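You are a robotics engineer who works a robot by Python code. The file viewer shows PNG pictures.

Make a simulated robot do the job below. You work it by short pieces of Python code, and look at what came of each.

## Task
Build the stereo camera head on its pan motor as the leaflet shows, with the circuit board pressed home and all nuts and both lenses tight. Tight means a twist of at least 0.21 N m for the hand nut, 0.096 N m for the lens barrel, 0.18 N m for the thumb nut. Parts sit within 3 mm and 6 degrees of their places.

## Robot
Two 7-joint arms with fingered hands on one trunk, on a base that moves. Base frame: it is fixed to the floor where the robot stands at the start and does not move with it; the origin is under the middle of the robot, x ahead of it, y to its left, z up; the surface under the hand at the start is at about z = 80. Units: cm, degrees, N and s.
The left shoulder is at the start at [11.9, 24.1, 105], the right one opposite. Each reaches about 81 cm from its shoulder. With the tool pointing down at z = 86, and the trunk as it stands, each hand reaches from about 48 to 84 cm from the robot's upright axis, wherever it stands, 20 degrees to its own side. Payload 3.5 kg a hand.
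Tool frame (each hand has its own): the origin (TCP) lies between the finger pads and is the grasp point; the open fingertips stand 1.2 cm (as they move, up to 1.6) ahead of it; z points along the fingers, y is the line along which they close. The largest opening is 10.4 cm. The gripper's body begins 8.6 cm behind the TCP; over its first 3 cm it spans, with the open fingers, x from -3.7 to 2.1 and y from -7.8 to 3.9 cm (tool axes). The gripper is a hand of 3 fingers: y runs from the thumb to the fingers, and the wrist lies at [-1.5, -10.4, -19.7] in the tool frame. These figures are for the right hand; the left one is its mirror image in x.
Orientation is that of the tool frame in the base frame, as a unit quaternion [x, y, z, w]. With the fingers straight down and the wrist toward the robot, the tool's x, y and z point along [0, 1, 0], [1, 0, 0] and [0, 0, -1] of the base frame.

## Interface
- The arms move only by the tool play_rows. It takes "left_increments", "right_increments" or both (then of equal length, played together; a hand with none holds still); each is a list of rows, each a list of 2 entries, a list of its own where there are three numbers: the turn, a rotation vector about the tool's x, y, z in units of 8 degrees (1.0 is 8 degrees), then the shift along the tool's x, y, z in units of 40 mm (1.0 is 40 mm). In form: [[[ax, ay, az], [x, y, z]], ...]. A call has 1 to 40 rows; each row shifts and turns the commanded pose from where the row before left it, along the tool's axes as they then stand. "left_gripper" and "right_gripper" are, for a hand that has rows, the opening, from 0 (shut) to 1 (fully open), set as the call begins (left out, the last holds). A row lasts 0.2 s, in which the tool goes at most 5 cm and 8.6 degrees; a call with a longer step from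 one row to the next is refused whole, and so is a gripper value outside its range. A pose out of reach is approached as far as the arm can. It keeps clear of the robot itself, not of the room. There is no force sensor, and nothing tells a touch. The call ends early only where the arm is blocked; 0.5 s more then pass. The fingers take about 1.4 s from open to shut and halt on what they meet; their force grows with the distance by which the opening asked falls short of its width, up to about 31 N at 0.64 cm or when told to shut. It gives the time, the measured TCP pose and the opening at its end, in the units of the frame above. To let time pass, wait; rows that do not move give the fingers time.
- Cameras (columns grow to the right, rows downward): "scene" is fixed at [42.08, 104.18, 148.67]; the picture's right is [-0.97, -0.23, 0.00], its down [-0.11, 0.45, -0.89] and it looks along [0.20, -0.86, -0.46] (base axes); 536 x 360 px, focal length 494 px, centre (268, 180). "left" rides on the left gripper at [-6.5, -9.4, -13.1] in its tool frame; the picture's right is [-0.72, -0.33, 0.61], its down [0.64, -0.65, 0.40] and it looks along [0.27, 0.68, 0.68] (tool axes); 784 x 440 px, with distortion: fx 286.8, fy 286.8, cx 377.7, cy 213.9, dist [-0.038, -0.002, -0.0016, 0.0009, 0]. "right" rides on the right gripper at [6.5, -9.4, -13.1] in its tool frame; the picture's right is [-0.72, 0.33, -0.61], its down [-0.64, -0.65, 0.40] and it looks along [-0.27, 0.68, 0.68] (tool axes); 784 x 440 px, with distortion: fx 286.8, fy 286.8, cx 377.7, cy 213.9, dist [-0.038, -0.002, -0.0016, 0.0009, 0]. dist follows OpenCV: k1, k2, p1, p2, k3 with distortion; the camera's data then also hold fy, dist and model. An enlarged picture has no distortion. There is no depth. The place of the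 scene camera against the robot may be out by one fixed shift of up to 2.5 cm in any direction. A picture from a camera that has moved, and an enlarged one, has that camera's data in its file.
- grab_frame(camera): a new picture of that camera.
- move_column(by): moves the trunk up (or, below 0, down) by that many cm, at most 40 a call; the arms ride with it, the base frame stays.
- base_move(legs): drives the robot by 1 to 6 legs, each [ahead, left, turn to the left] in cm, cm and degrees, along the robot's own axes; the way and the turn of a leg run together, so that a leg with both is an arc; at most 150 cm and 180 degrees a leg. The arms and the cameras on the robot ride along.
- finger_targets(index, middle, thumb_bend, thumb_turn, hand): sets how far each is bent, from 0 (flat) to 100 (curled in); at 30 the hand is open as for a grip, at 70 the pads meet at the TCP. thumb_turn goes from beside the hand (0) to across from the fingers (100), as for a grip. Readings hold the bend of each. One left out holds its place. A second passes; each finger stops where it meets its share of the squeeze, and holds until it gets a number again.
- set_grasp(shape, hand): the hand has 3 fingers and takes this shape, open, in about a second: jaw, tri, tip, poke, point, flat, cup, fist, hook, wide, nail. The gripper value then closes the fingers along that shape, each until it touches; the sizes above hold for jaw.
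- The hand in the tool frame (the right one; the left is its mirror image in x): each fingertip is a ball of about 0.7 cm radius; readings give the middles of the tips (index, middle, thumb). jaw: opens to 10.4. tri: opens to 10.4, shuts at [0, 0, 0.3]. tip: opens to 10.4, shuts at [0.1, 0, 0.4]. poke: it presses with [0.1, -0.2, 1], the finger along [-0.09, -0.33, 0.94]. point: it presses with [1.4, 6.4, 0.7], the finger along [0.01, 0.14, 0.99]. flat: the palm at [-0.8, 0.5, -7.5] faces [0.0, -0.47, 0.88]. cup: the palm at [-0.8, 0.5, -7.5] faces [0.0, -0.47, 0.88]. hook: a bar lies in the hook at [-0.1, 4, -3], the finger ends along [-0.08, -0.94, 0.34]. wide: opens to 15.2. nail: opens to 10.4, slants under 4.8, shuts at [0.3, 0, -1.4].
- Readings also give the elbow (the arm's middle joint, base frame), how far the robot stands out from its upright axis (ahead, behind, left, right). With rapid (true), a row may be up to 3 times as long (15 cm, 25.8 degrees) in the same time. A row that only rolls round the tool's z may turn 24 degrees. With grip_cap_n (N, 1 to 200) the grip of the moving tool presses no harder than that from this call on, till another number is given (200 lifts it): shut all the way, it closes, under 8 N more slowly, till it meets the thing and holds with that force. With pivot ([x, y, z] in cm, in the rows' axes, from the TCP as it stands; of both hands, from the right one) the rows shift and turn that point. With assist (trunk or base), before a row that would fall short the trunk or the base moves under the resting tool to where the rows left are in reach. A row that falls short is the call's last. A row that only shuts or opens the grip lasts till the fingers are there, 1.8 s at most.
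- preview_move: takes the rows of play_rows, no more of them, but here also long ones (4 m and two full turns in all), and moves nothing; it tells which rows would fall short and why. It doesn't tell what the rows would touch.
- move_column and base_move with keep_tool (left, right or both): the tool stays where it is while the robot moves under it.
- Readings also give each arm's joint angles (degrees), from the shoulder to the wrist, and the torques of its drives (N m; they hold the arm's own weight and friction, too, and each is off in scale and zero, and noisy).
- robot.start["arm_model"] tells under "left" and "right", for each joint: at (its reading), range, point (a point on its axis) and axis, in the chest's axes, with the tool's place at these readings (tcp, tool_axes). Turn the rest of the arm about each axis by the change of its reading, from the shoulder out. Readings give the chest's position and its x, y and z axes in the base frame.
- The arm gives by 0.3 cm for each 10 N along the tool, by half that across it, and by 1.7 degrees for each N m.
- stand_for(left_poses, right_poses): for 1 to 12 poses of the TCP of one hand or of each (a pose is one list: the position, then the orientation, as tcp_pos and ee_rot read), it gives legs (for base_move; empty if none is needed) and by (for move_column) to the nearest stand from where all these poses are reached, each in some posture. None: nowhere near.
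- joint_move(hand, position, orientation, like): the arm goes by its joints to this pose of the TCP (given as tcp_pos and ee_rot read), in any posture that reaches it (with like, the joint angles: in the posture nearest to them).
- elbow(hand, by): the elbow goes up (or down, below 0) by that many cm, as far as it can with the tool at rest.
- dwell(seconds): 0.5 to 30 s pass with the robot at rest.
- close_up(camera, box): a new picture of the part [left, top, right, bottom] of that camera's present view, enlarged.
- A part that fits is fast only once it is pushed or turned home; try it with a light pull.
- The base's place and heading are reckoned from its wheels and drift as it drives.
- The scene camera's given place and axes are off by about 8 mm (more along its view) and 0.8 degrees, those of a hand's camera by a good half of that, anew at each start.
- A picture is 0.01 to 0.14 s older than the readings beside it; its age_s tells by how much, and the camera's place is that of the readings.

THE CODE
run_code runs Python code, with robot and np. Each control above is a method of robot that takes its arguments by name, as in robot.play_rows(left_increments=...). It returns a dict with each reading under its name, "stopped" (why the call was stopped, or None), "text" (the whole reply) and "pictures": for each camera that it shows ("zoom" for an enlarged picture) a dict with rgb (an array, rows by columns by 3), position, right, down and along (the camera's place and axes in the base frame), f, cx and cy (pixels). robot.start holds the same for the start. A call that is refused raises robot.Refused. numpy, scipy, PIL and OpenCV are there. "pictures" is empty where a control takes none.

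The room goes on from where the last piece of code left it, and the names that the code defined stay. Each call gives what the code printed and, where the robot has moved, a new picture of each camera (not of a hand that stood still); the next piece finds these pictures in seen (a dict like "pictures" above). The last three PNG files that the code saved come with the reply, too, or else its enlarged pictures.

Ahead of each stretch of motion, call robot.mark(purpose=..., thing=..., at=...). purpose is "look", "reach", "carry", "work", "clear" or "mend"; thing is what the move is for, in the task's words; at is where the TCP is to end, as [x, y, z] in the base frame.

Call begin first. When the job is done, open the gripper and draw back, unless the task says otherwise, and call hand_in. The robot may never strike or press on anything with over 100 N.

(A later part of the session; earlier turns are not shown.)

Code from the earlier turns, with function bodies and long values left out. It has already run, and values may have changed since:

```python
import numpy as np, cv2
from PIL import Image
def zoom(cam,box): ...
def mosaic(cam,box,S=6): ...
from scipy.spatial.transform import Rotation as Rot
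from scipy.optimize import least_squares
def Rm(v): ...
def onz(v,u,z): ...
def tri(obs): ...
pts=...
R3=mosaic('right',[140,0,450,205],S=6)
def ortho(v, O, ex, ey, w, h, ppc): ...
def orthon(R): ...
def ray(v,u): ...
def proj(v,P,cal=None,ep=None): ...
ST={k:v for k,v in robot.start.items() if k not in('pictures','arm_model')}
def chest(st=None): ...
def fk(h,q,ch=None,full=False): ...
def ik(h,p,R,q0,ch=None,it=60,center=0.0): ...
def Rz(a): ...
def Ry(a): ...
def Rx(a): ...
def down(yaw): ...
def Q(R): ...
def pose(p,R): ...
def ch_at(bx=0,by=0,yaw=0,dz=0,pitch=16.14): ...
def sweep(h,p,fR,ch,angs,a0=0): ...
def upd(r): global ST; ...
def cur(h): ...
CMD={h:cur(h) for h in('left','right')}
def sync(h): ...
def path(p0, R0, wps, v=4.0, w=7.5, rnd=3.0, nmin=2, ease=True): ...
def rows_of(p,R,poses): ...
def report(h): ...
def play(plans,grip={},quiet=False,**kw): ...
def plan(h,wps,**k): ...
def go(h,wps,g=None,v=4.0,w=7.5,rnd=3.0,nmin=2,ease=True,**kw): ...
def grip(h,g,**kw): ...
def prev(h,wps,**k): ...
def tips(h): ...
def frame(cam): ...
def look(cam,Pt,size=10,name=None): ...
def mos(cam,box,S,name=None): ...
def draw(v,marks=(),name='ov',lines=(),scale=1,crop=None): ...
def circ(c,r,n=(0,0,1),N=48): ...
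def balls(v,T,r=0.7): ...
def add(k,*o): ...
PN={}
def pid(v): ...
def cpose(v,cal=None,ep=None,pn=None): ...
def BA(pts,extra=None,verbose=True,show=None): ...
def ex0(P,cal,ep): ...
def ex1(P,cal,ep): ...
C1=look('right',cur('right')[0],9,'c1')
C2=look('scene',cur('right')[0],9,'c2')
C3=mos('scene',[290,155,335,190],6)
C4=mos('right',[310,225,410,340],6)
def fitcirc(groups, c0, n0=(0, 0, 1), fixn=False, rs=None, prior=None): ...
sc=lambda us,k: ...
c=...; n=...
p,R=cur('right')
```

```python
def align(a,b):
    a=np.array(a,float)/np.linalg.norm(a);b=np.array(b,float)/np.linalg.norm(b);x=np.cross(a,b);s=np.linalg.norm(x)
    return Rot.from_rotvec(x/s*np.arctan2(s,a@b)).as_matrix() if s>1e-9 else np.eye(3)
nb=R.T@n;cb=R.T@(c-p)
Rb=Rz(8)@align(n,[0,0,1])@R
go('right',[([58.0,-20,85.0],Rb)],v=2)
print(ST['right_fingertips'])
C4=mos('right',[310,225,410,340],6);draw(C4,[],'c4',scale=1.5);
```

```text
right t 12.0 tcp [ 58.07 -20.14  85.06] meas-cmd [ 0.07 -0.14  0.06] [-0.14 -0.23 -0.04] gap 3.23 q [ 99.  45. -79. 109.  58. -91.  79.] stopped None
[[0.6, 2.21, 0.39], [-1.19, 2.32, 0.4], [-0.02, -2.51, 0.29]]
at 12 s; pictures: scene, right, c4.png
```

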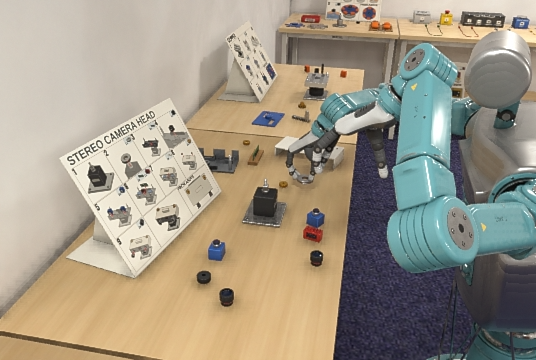

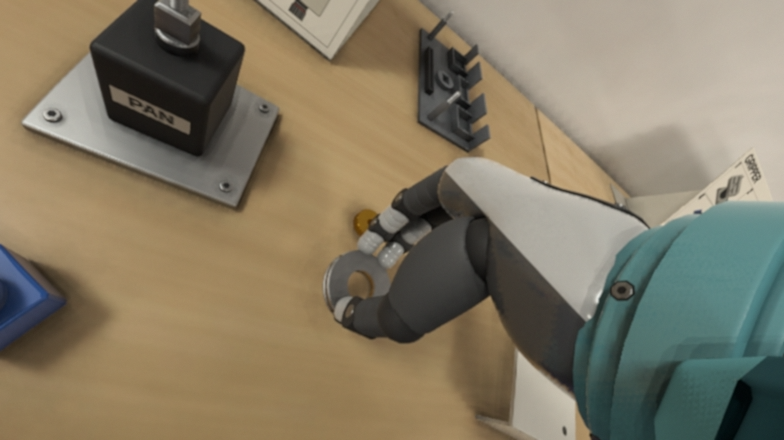

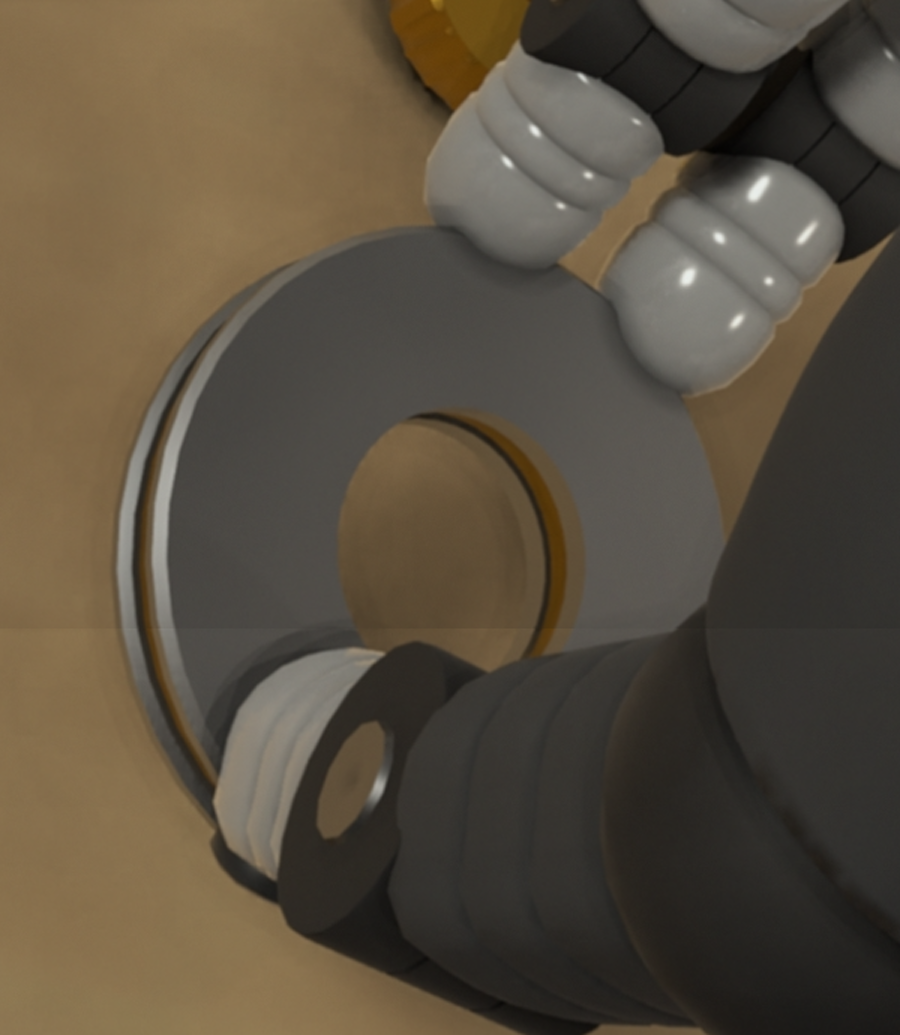

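```python
D1=mos('right',[15,0,300,215],4,'d1');D2=mos('right',[400,0,520,160],6,'d2');D3=look('left',[65.7,-5.5,88],8,'d3')
```

```text
at 12 s; pictures: d1.png, d2.png, d3.png
```

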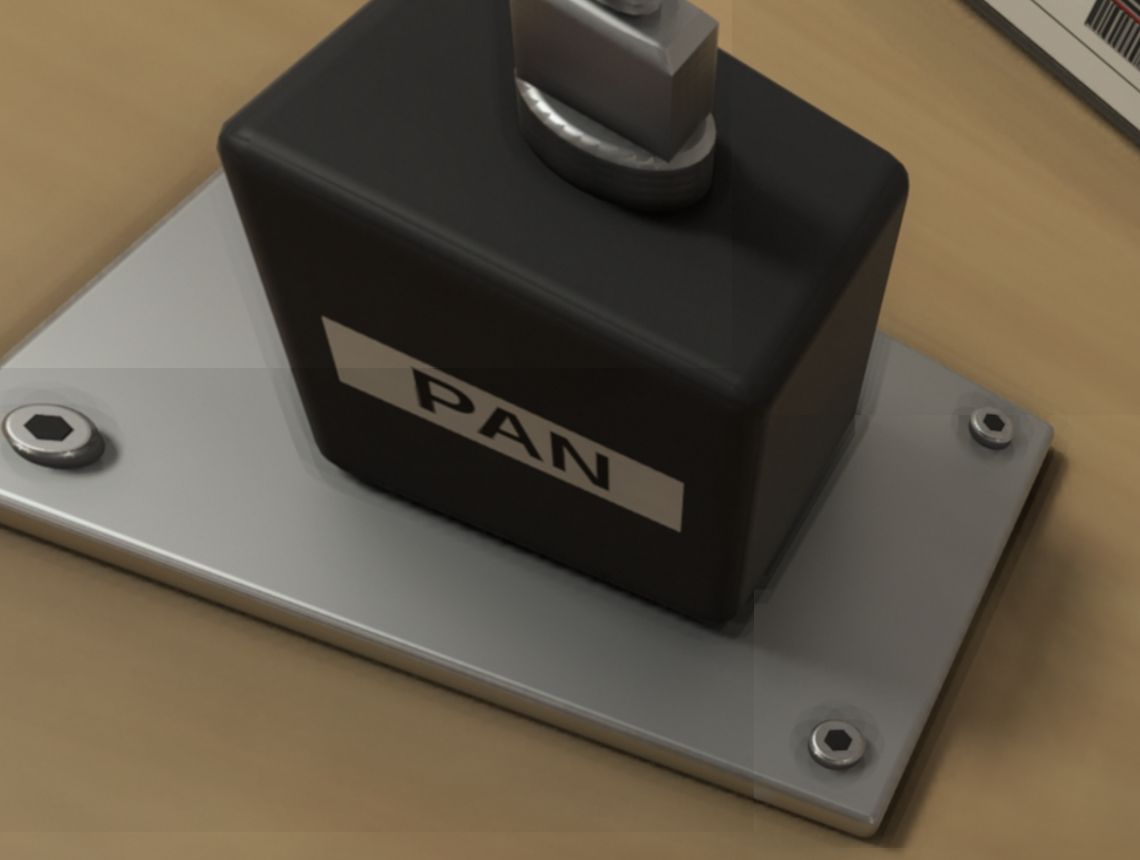

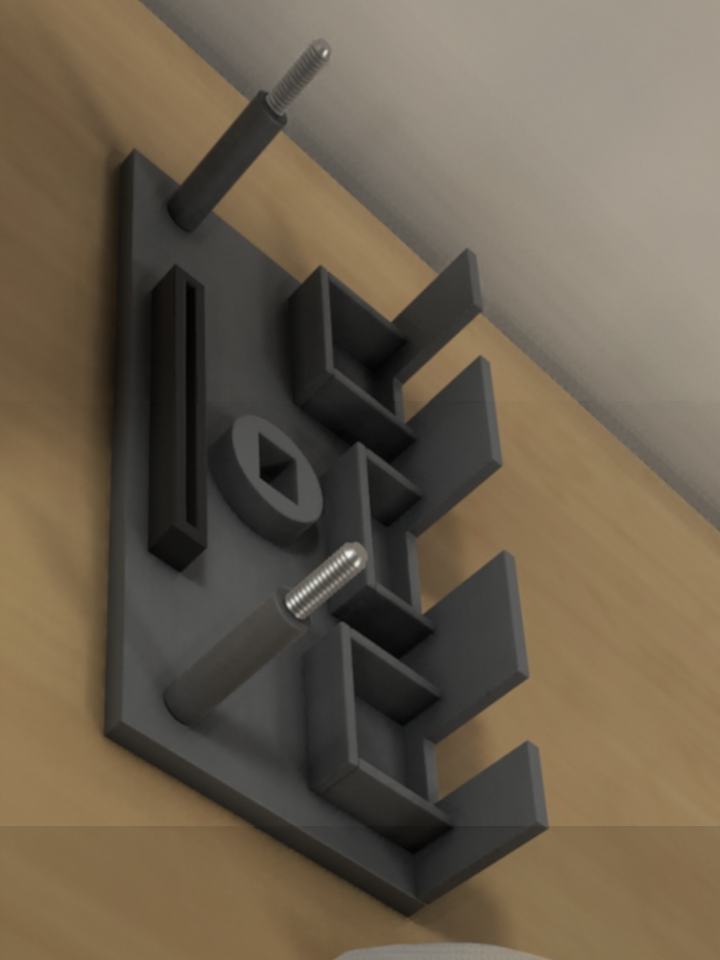

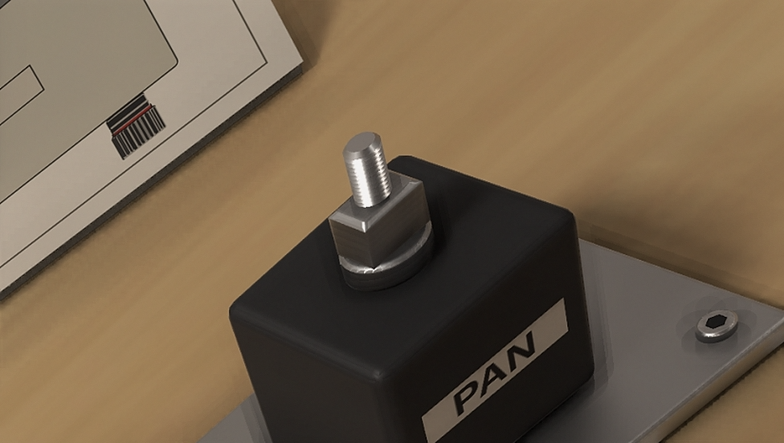

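```python
add('scr_nl',(D1,(49,428)));add('scr_nr',(D1,(838,740)));add('scr_fr',(D1,(994,423)))
add('postA',(D2,(354,554)));add('postB',(D2,(320,49)),(R3,(1594,1049)));add('wallA',(D2,(548,824)))
add('shaft',(D3,(362,141)));add('scr_nr',(D3,(716,321)))
P=BA(pts,ex1,show=['hold1','scr_nl','scr_nr','scr_fl','scr_fr','shaft','postA','postB'])
ctr=np.mean([P[k] for k in['scr_nl','scr_nr','scr_fl','scr_fr']],0);print(ctr)
sh=(ctr+P['shaft'])/2
Rb2=Rz(25)@Rb
tg=np.array([sh[0],sh[1],92.2])-Rb2@cb
go('right',[([60,-14,92.5],Rz(10)@Rb),(tg+[-1,-2,0.6],Rz(22)@Rb),(tg,Rb2)],v=3,w=6)
E1=look('right',[sh[0],sh[1],90.5],9,'e1');E2=look('scene',[sh[0],sh[1],90],9,'e2');E3=look('left',[sh[0],sh[1],90],9,'e3')
```

```text
cost 36.72406410996409
scene [ 0.2  -1.29 -1.6 ] [ 0.35 -1.03  0.44]
left [ 0.58 -0.13 -0.05] [ 0.08 -0.08  0.02]
right [ 0.23 -0.4  -1.1 ] [-0.26 -0.49 -0.56]
scr_nl [61.73 -0.64 81.14] [0.02 0.03 0.01 0.01]
scr_nr [ 61.94 -10.4   81.14] [0.03 0.   0.01 0.01 0.05 0.02 0.01]
scr_fl [69.51 -0.48 81.14] [0.01 0.01 0.01]
shaft [65.7  -5.47 90.64] [0.02 0.02 0.04 0.02]
postA [ 81.83 -27.4   85.53] [0.06 0.06 0.01 0.03 0.02]
scr_fr [ 69.69 -10.24  81.14] [0.02 0.03 0.02]
hold1 [ 74.67 -33.2   80.14] [0.05 0.05 0.01]
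postB [ 98.79 -25.86  85.58] [0.02 0.02]
[65.72 -5.44 81.14]
right t 14.3 tcp [66.28 -5.56 92.92] meas-cmd [ 0.01 -0.3   0.12] [-0.13 -0.11 -0.28] gap 3.22 q [108.  16. -76.  72.  67. -84.  48.] stopped None
at 14 s; pictures: scene, right, e1.png, e2.png, e3.png
```

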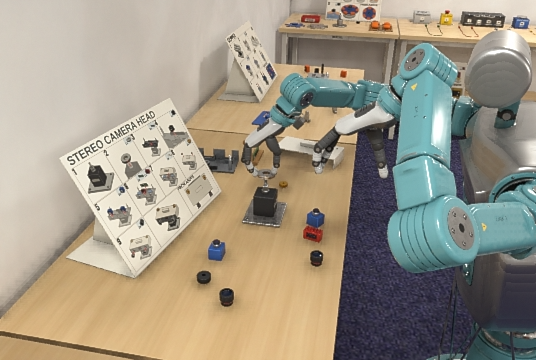

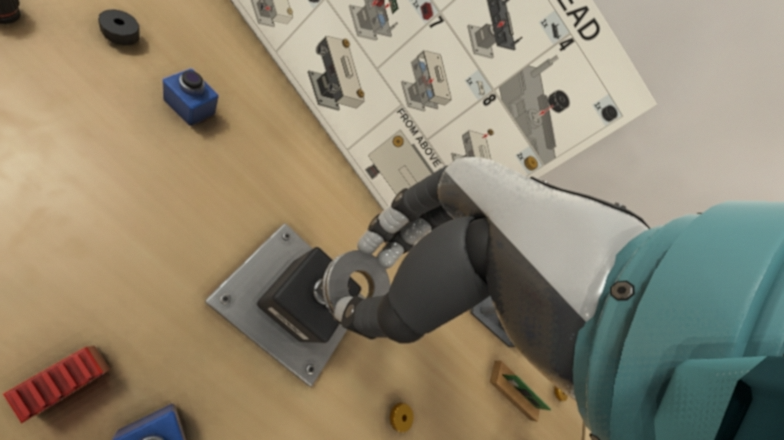

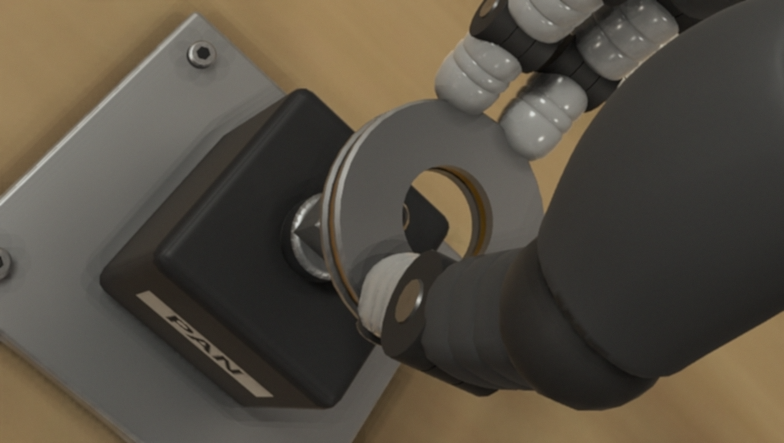

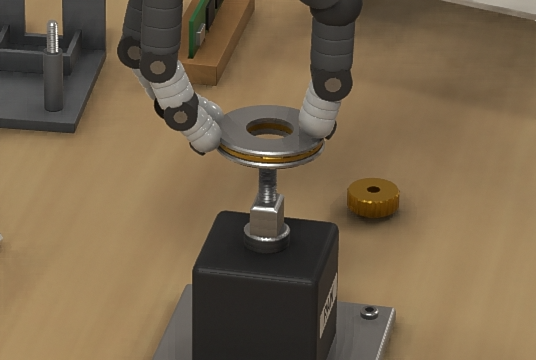

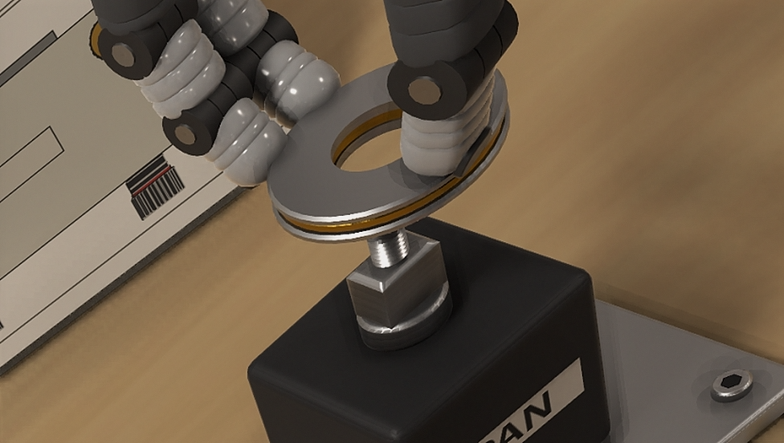

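```python
E4=mos('right',[0,0,440,440],3,'e4')
c,n,r_=fitcirc([(E1,[(403,214),(412,183),(437,166),(475,181),(493,224),(487,250)],0,0),(E1,[(341,205),(365,138),(410,106),(543,210)],1,0),
 (E2,[(246,128),(270,119),(294,128),(270,137)],0,0),(E2,[(270,106),(270,150),(235,142),(305,143)],1,0),
 (E3,[(332,158),(350,124),(390,103),(355,171),(385,164)],0,0),(E3,[(270,185),(300,213),(350,217),(420,196),(330,95),(385,66)],1,0)],np.array([sh[0],sh[1],92.2]),rs=[1.01,2.28])
p,R=cur('right');print(R.T@(c-p),cb,R.T@n,nb)
```

```text
c [65.63 -5.81 92.34] n [-0.02 -0.07  1.  ] tilt 4.0 r [1.02 2.32] rms 0.045
[-0.18 -0.59  0.66] [-0.13 -0.49  0.67] [-0.04 -0.16 -0.99] [ 0.03 -0.14 -0.99]
at 14 s; pictures: e4.png
```

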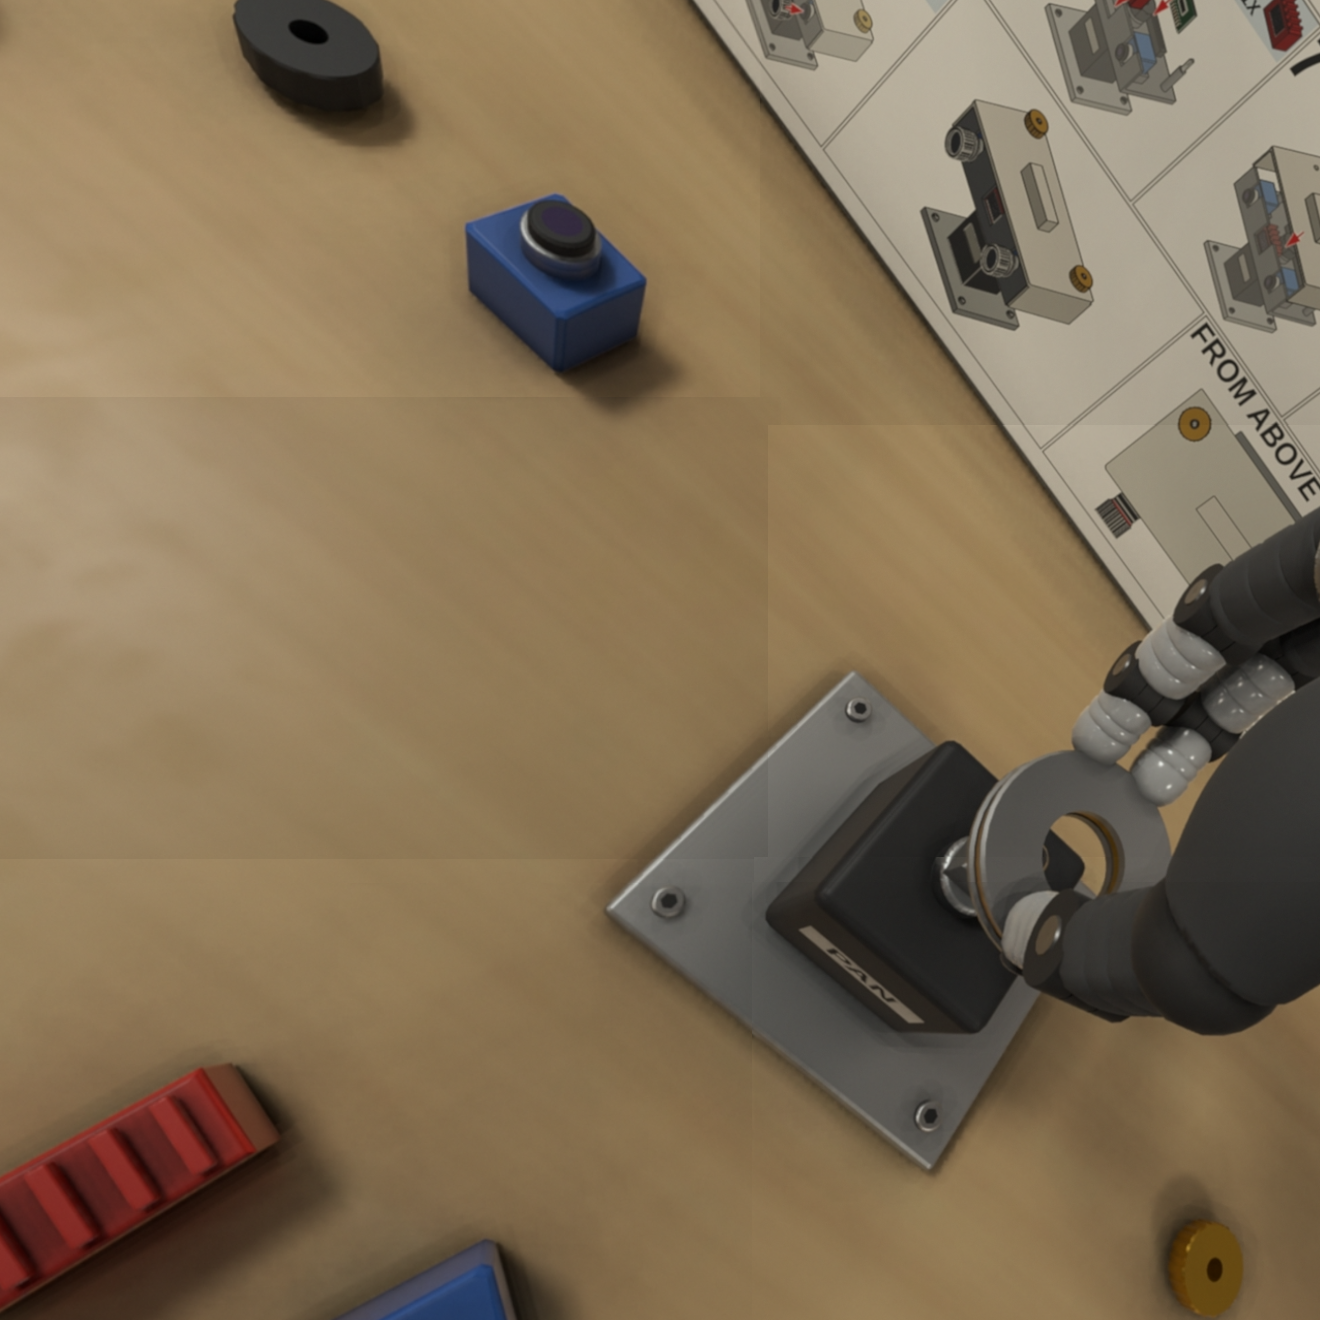

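```python
add('scr_nl',(E4,(668,901)));add('scr_nr',(E4,(930,1115)));add('scr_fl',(E4,(860,708)));add('tn1',(E4,(1215,1269)))
add('hn',(E4,(309,32)));add('camB',(E4,(564,221)));add('g2',(E4,(823,148)));add('g3',(E4,(1042,450)));add('g1',(E4,(987,0)));pts['g1'].pop();add('tA',(E4,(1194,424)))
P=BA(pts,ex1,show=['hold1','scr_nl','scr_nr','scr_fl','scr_fr','shaft','hn','camB'])
for i,n in PN.items(): print(i[0],n[:3],np.degrees(n[3:]))
ctr=np.mean([P[k] for k in['scr_nl','scr_nr','scr_fl','scr_fr']],0);sh=(ctr+P['shaft'])/2;print(sh)
c,n,r_=fitcirc([(E1,[(403,214),(412,183),(437,166),(475,181),(493,224),(487,250)],0,0),(E1,[(341,205),(365,138),(410,106),(543,210)],1,0),
 (E2,[(246,128),(270,119),(294,128),(270,137)],0,0),(E2,[(270,106),(270,150)],1,0),
 (E3,[(332,158),(350,124),(390,103),(355,171),(385,164)],0,0),(E3,[(300,213),(350,217),(420,196)],1,0)],np.array([sh[0],sh[1],92.2]),rs=[1.01,2.28])
def box3(c,R,dx,dy,z0,z1,ox=0,oy=0):
    q=[(-1,-1),(1,-1),(1,1),(-1,1),(-1,-1)];f=lambda a,b,z:np.array(c)+R@[ox+a*dx/2,oy+b*dy/2,z]
    L=[f(a,b,z0) for a,b in q]+[f(a,b,z1) for a,b in q[:2]]+[f(*q[1],z0),f(*q[1],z1),f(*q[2],z1),f(*q[2],z0),f(*q[2],z1),f(*q[3],z1),f(*q[3],z0),f(*q[3],z1),f(*q[0],z1)]
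    return np.array(L)
d=(P['scr_fl']-P['scr_nl'])+(P['scr_fr']-P['scr_nr']);e=(P['scr_nl']-P['scr_nr'])+(P['scr_fl']-P['scr_fr'])
YM=(np.degrees(np.arctan2(d[1],d[0]))+np.degrees(np.arctan2(-e[0],e[1])))/2;print('yaw',YM)
S0=np.array([sh[0],sh[1],0])
mod=[circ(S0+[0,0,86.75],0.93),circ(S0+[0,0,87.4],0.93),box3(S0,Rz(YM),1.3,1.3,87.5,88.8),circ(S0+[0,0,90.64],0.35),box3(S0,Rz(YM),5.5,5.5,80.9,86.75)]
bm=[circ(c,1.02,n),circ(c,2.3,n)]
a=draw(E3,[],None,mod+bm,scale=2);b=draw(E2,[],None,mod+bm,scale=3,crop=[400,200,1200,1086-6]);
Image.fromarray(a).save('e3.png');Image.fromarray(b).save('e2.png');draw(D1,[],'d1',mod);
```

```text
cost 40.880045065953965
scene [ 0.26 -1.25 -1.62] [ 0.35 -1.01  0.56]
left [ 0.54 -0.17 -0.07] [ 0.2  -0.15  0.03]
right [ 0.26 -0.39 -1.06] [-0.23 -0.45 -0.42]
scr_nl [61.7  -0.66 81.08] [0.02 0.03 0.01 0.02 0.01]
scr_nr [ 61.92 -10.43  81.07] [0.02 0.01 0.01 0.01 0.05 0.02 0.01 0.01]
scr_fl [69.49 -0.49 81.08] [0.   0.02 0.   0.02]
shaft [65.7  -5.48 90.58] [0.02 0.03 0.04 0.02]
camB [72.54 15.43 84.28] [0.03 0.05 0.05]
hn [72.54 24.74 81.75] [0.01 0.02 0.02]
scr_fr [ 69.68 -10.26  81.08] [0.01 0.03 0.02]
hold1 [ 74.69 -33.22  80.07] [0.05 0.05 0.01]
left [ 0.01 -0.02  0.01] [-0.01 -0.01  0.01]
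right [0.03 0.01 0.1 ] [-0.03 -0.09  0.04]
right [-0.    0.05 -0.01] [0.06 0.   0.04]
right [-0.05 -0.02 -0.04] [ 0.    0.03 -0.06]
left [-0.01 -0.   -0.01] [ 0.01  0.02 -0.01]
right [-0.    0.   -0.02] [ 0.04  0.04 -0.06]
right [ 0.01 -0.03 -0.  ] [-0.09 -0.01  0.02]
[65.7  -5.47 85.83]
c [65.69 -5.93 92.2 ] n [-0.05 -0.06  1.  ] tilt 4.6 r [1.03 2.34] rms 0.03
yaw 1.2052043030808797
at 14 s; pictures: e3.png, e2.png, d1.png
```

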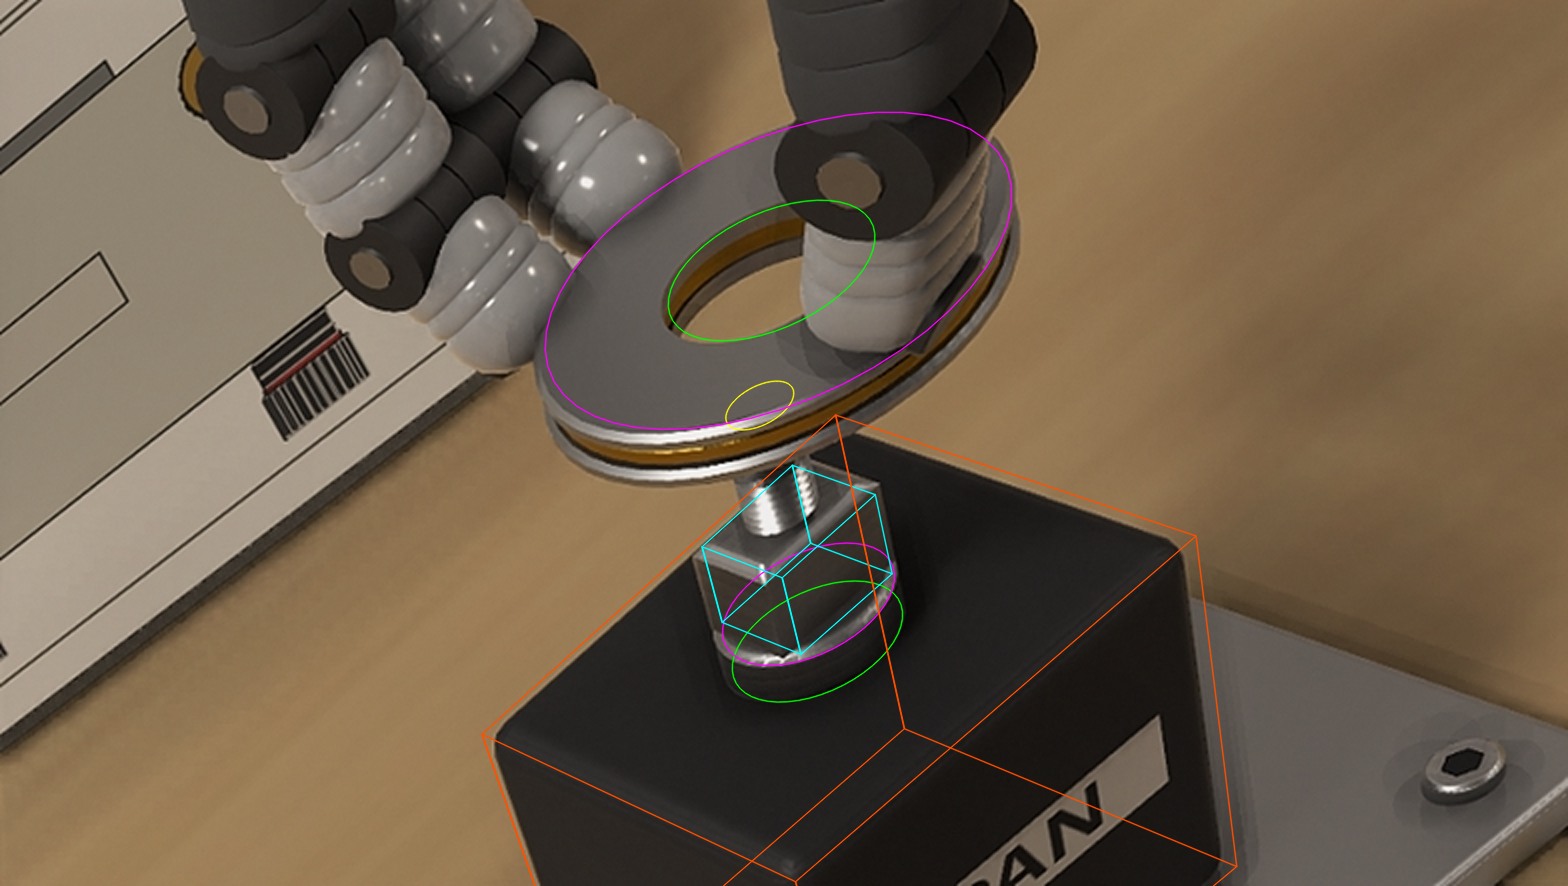

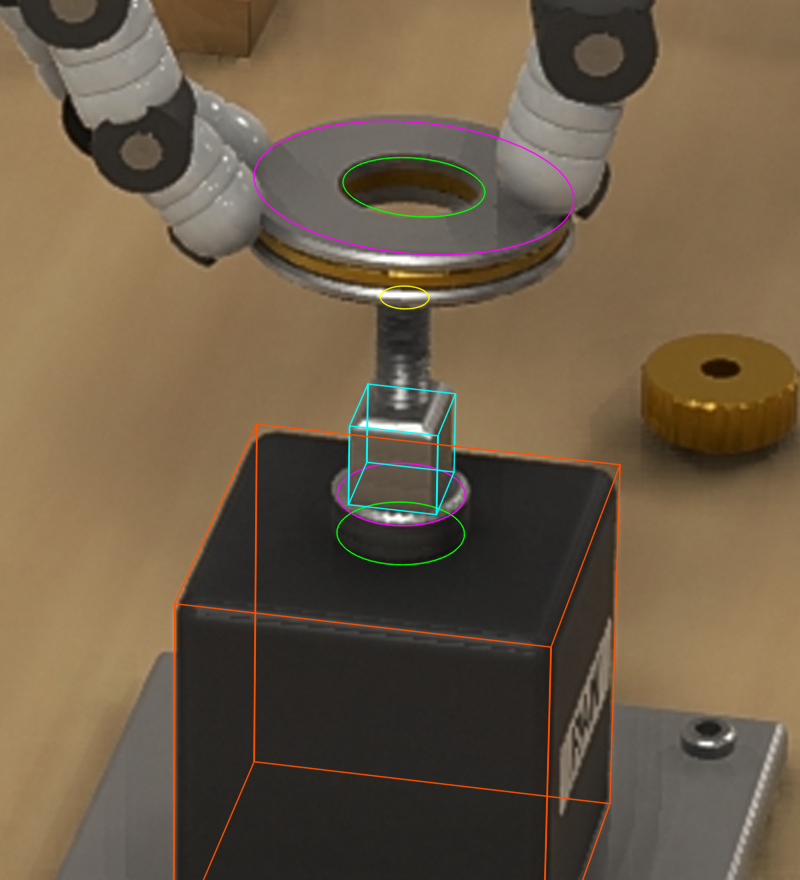

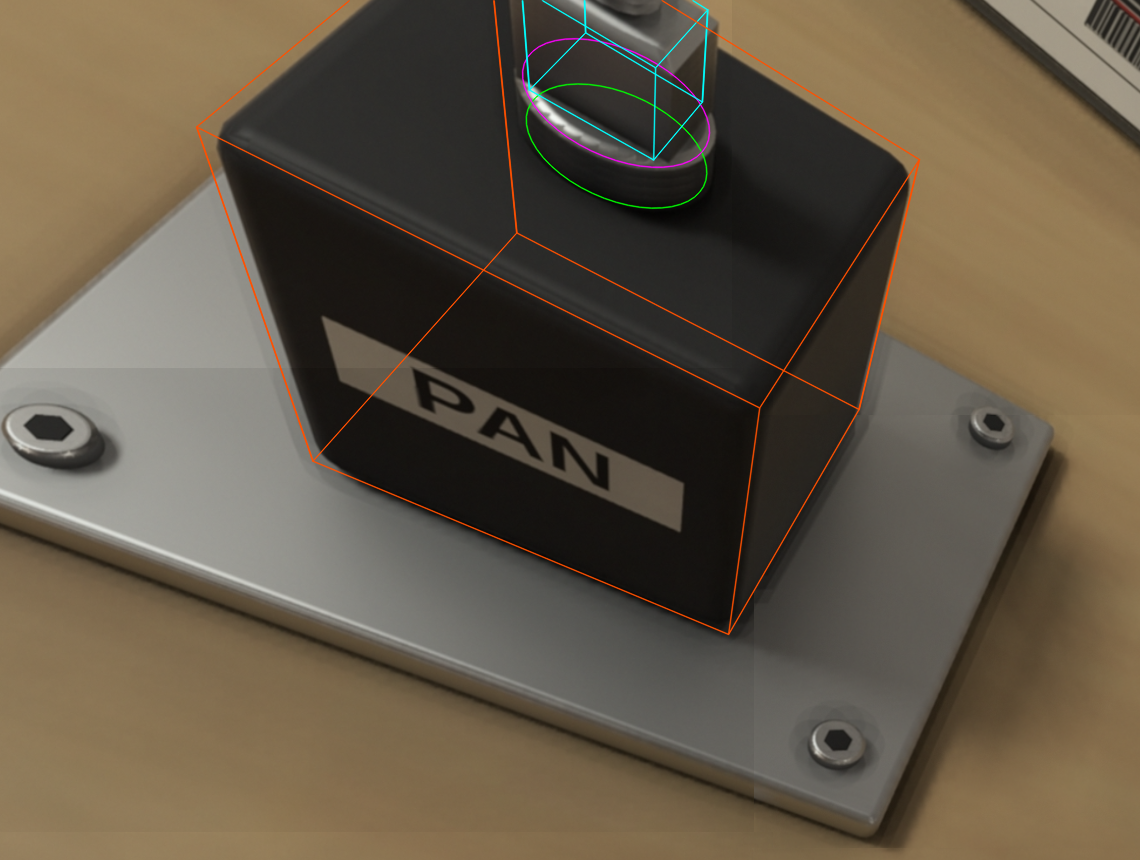

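```python
def shift(h,dp,dR=None,about=None):
    # commanded pose that moves the measured pose by dp (of the point 'about') and dR
    p,R=cur(h);cp,cR=CMD[h];dR=np.eye(3) if dR is None else dR;about=p if about is None else np.array(about)
    p2=about+np.array(dp)+dR@(p-about)
    return cp+(p2-p),dR@cR
nn=np.array([-0.03,-0.05,1])
a=shift('right',[0.02,0.42,-0.6],align(nn,[0,0,1]),c);b=(a[0]+[0,0,-1.8],a[1])
p,R=cur('right');cb=R.T@(c-p)
go('right',[a,b],v=0.8,rnd=0.4)
p,R=cur('right');c=p+R@cb;print(c)
E1=look('right',c,7);E2=look('scene',c,7);E3=look('left',c,7)
bm=[circ(c,1.03),circ(c,2.3)]
mod=[circ(S0+[0,0,90.58],0.35),box3(S0,Rz(YM),1.2,1.6,87.5,88.75)]
draw(E1,[],'e1',bm+mod,scale=1.5);draw(E2,[],'e2',bm+mod,scale=3,crop=[400,300,1200,900]);draw(E3,[],'e3',bm+mod,scale=1.5);
```

```text
right t 15.6 tcp [66.36 -4.84 90.46] meas-cmd [ 0.05 -0.03  0.1 ] [ 0.03 -0.06  0.09] gap 3.14 q [107.  13. -78.  69.  66. -84.  47.] stopped None
[65.75 -5.24 89.78]
at 16 s; pictures: scene, right, e1.png, e2.png, e3.png
```

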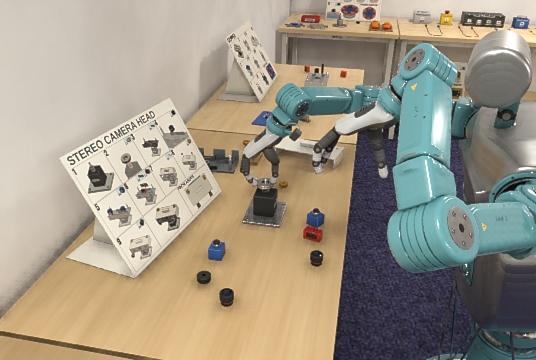

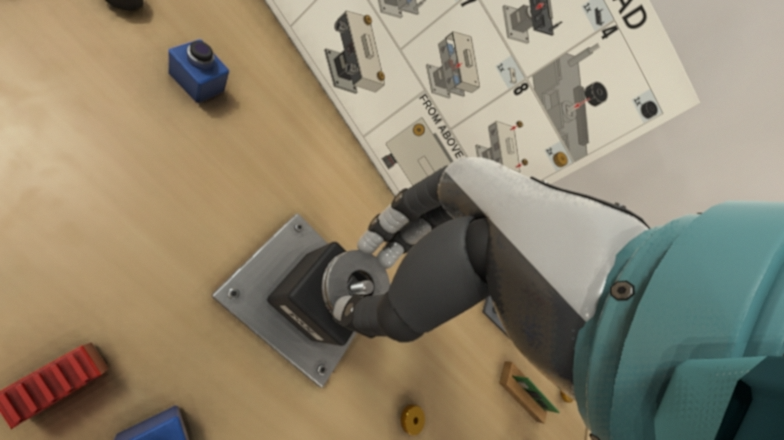

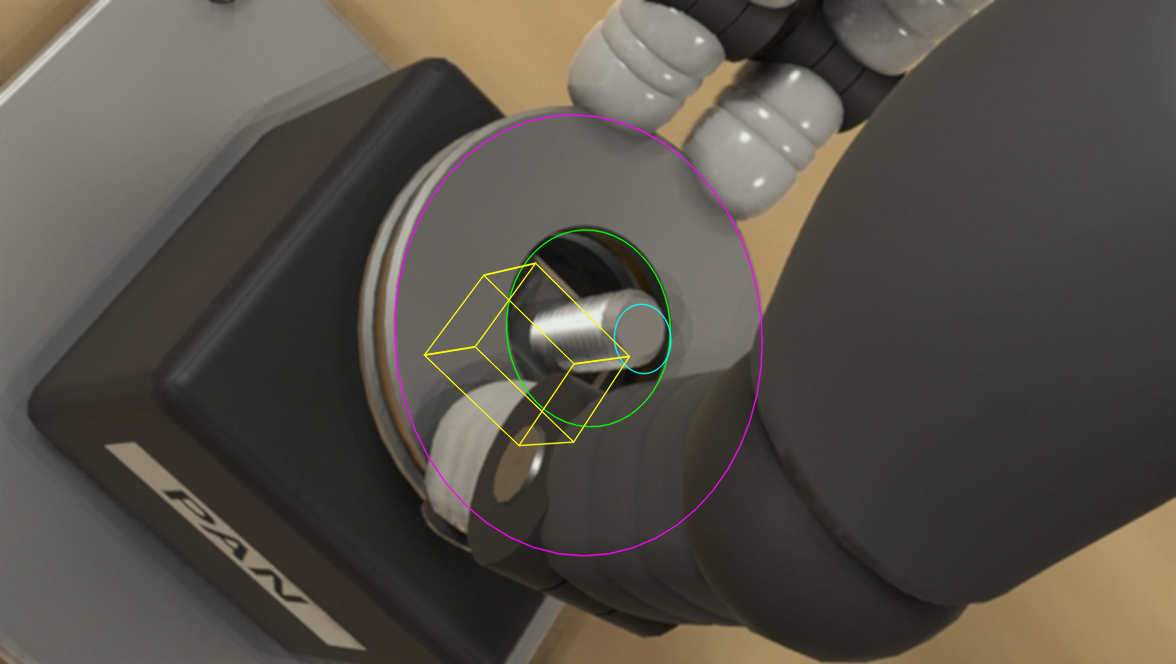

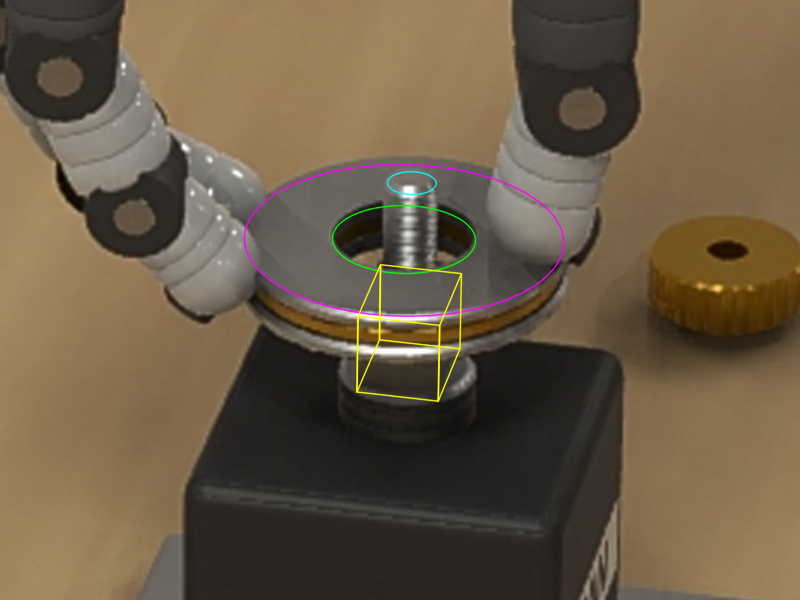

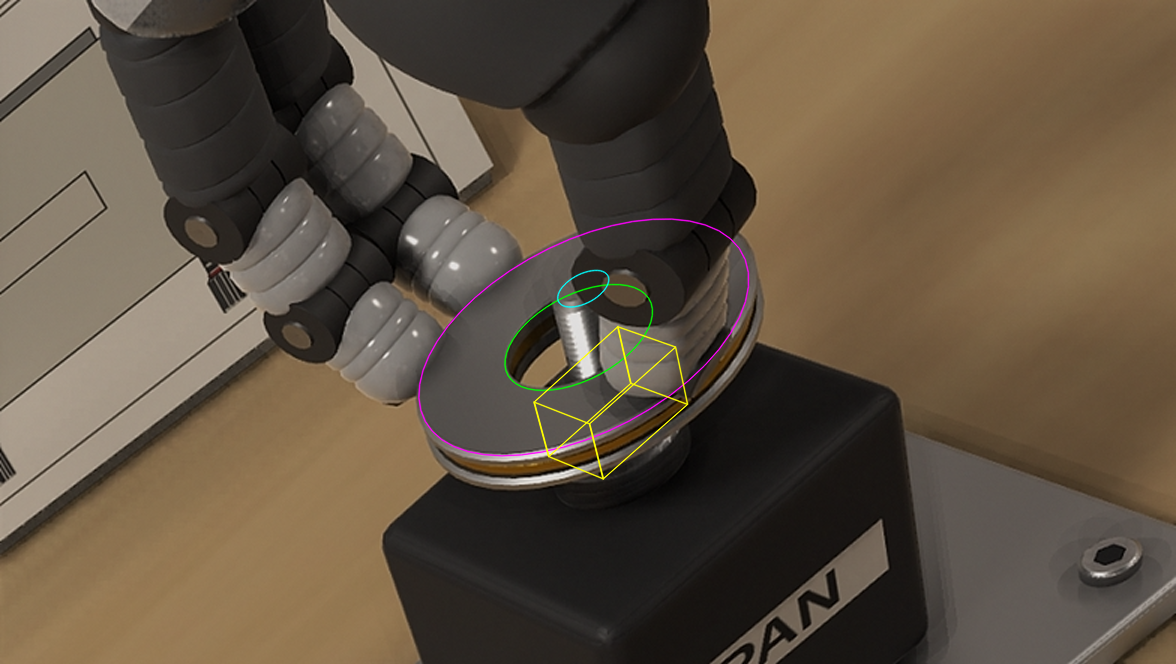

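```python
a=shift('right',[-0.02,-0.16,-0.15]);b=(a[0]+[0,0,-1.05],a[1])
go('right',[a,b],v=0.4,rnd=0.1)
p,R=cur('right');c=p+R@cb;print(c)
E1=look('right',c,7);E2=look('scene',c,7);E3=look('left',c,7)
bm=[circ(c,1.03),circ(c,2.3)]
draw(E1,[],'e1',bm+mod[:1],scale=1.5);draw(E2,[],'e2',bm+mod[:1],scale=3,crop=[400,300,1200,900]);draw(E3,[],'e3',bm+mod[:1],scale=1.5);
```

```text
right t 16.9 tcp [66.24 -5.05 89.25] meas-cmd [-0.05 -0.08  0.09] [ 0.03 -0.06  0.09] gap 3.13 q [106.  13. -78.  70.  65. -83.  47.] stopped None
[65.63 -5.45 88.57]
at 17 s; pictures: scene, right, e1.png, e2.png, e3.png
```

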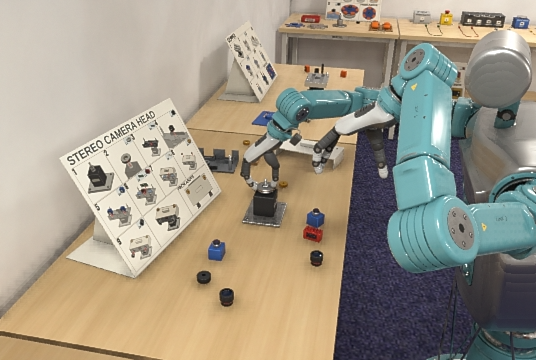

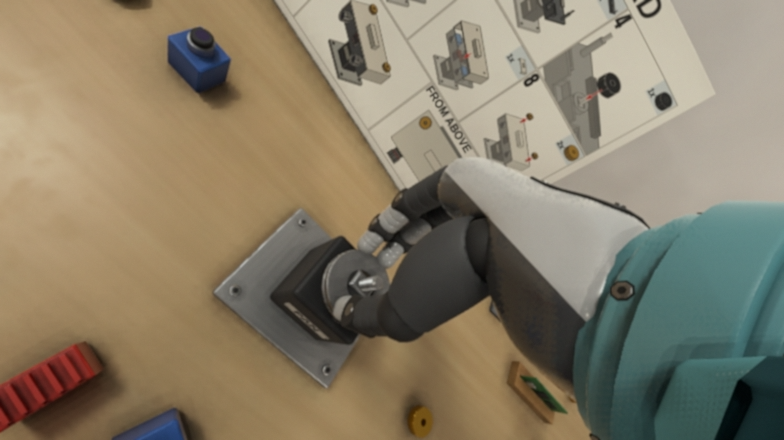

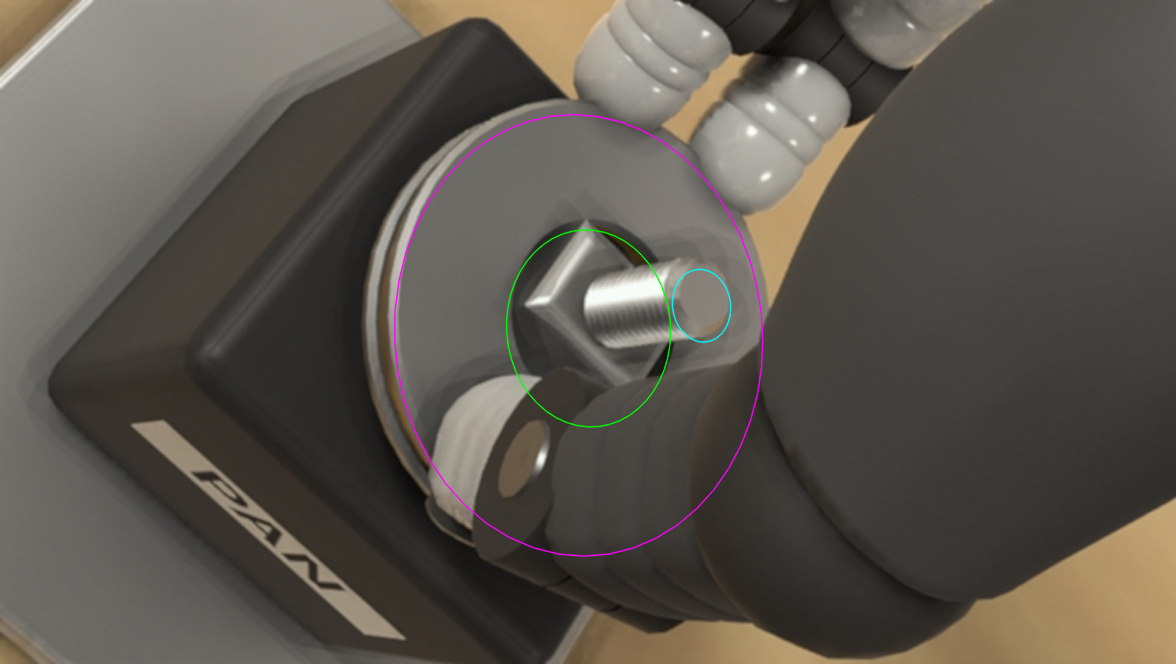

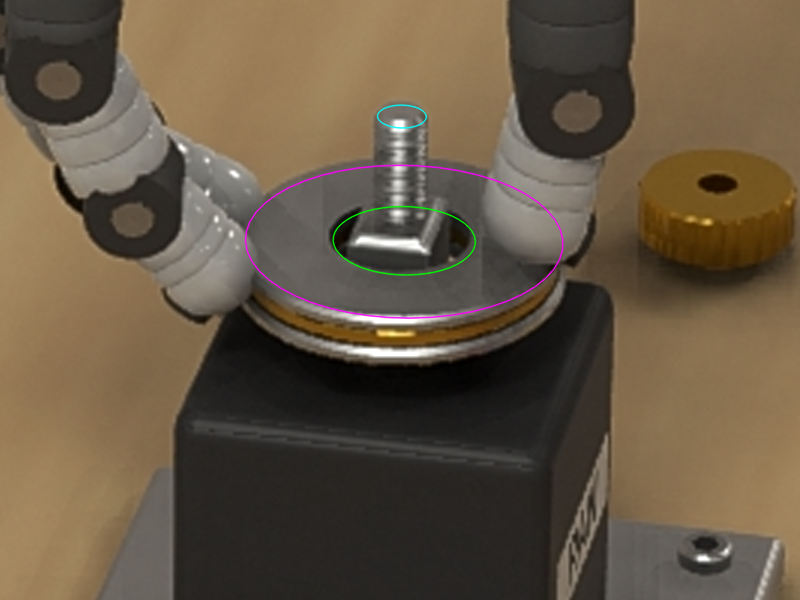

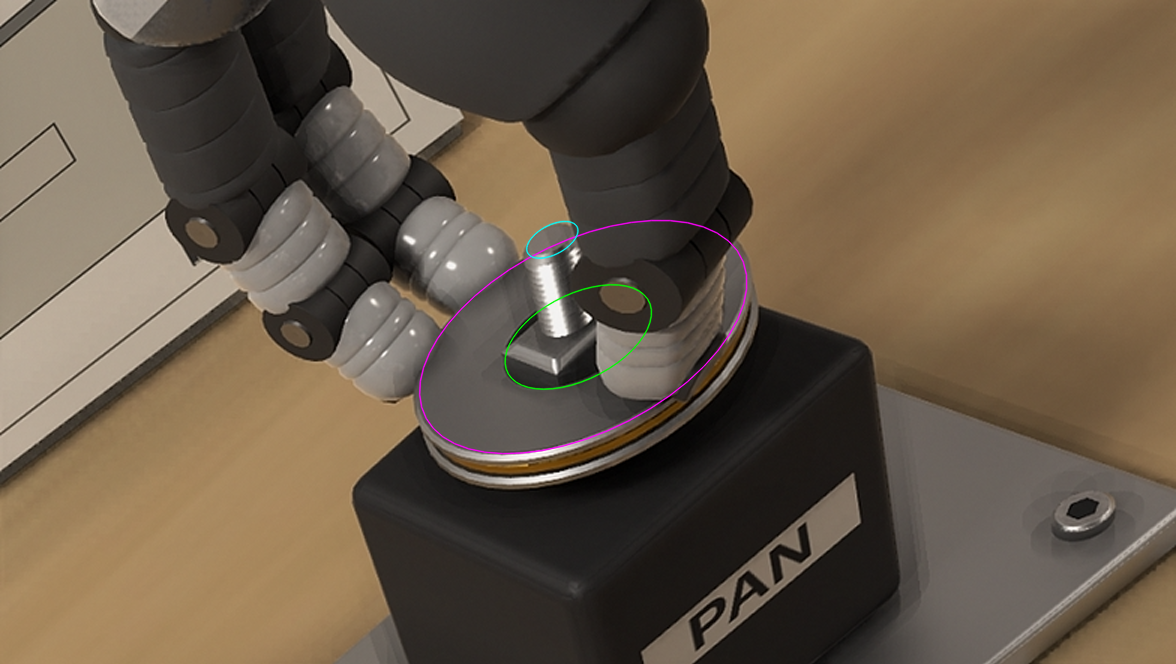

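```python
go('right',[(CMD['right'][0]+[0.02,0,-0.95],None)],v=0.4)
E2=look('scene',S0+[0,0,87.5],7);draw(E2,[],'e2',[circ(S0+[0,0,87.53],2.3)],scale=3,crop=[400,300,1200,900])
robot.mark(purpose='clear',thing='thrust bearing',at=[66.2,-5.1,93])
grip('right',5.6)
go('right',[(CMD['right'][0]+[0,0,5.5],None)],v=2.5)
E1=look('right',S0+[0,0,87.5],7);E3=look('scene',S0+[0,0,87.5],7)
draw(E1,[],'e1',[circ(S0+[0,0,87.53],2.3)],scale=1.5);draw(E3,[],'e3',[circ(S0+[0,0,87.53],2.3)],scale=3,crop=[400,300,1200,900]);
```

```text
right t 17.8 tcp [66.25 -5.1  88.39] meas-cmd [-0.06 -0.13  0.18] [ 0.04 -0.22  0.09] gap 3.04 q [105.  14. -78.  70.  64. -82.  48.] stopped None
right t 19.2 tcp [66.33 -5.21 88.21] meas-cmd [ 0.02 -0.24 -0.  ] [-0.13 -0.06  0.19] gap 5.77 q [105.  14. -79.  70.  64. -82.  48.] stopped None
right t 20.4 tcp [66.25 -5.01 93.63] meas-cmd [-0.06 -0.04 -0.08] [-0.13 -0.06  0.19] gap 5.77 q [111.  12. -77.  67.  68. -86.  45.] stopped None
at 20 s; pictures: scene, right, e2.png, e1.png, e3.png
```

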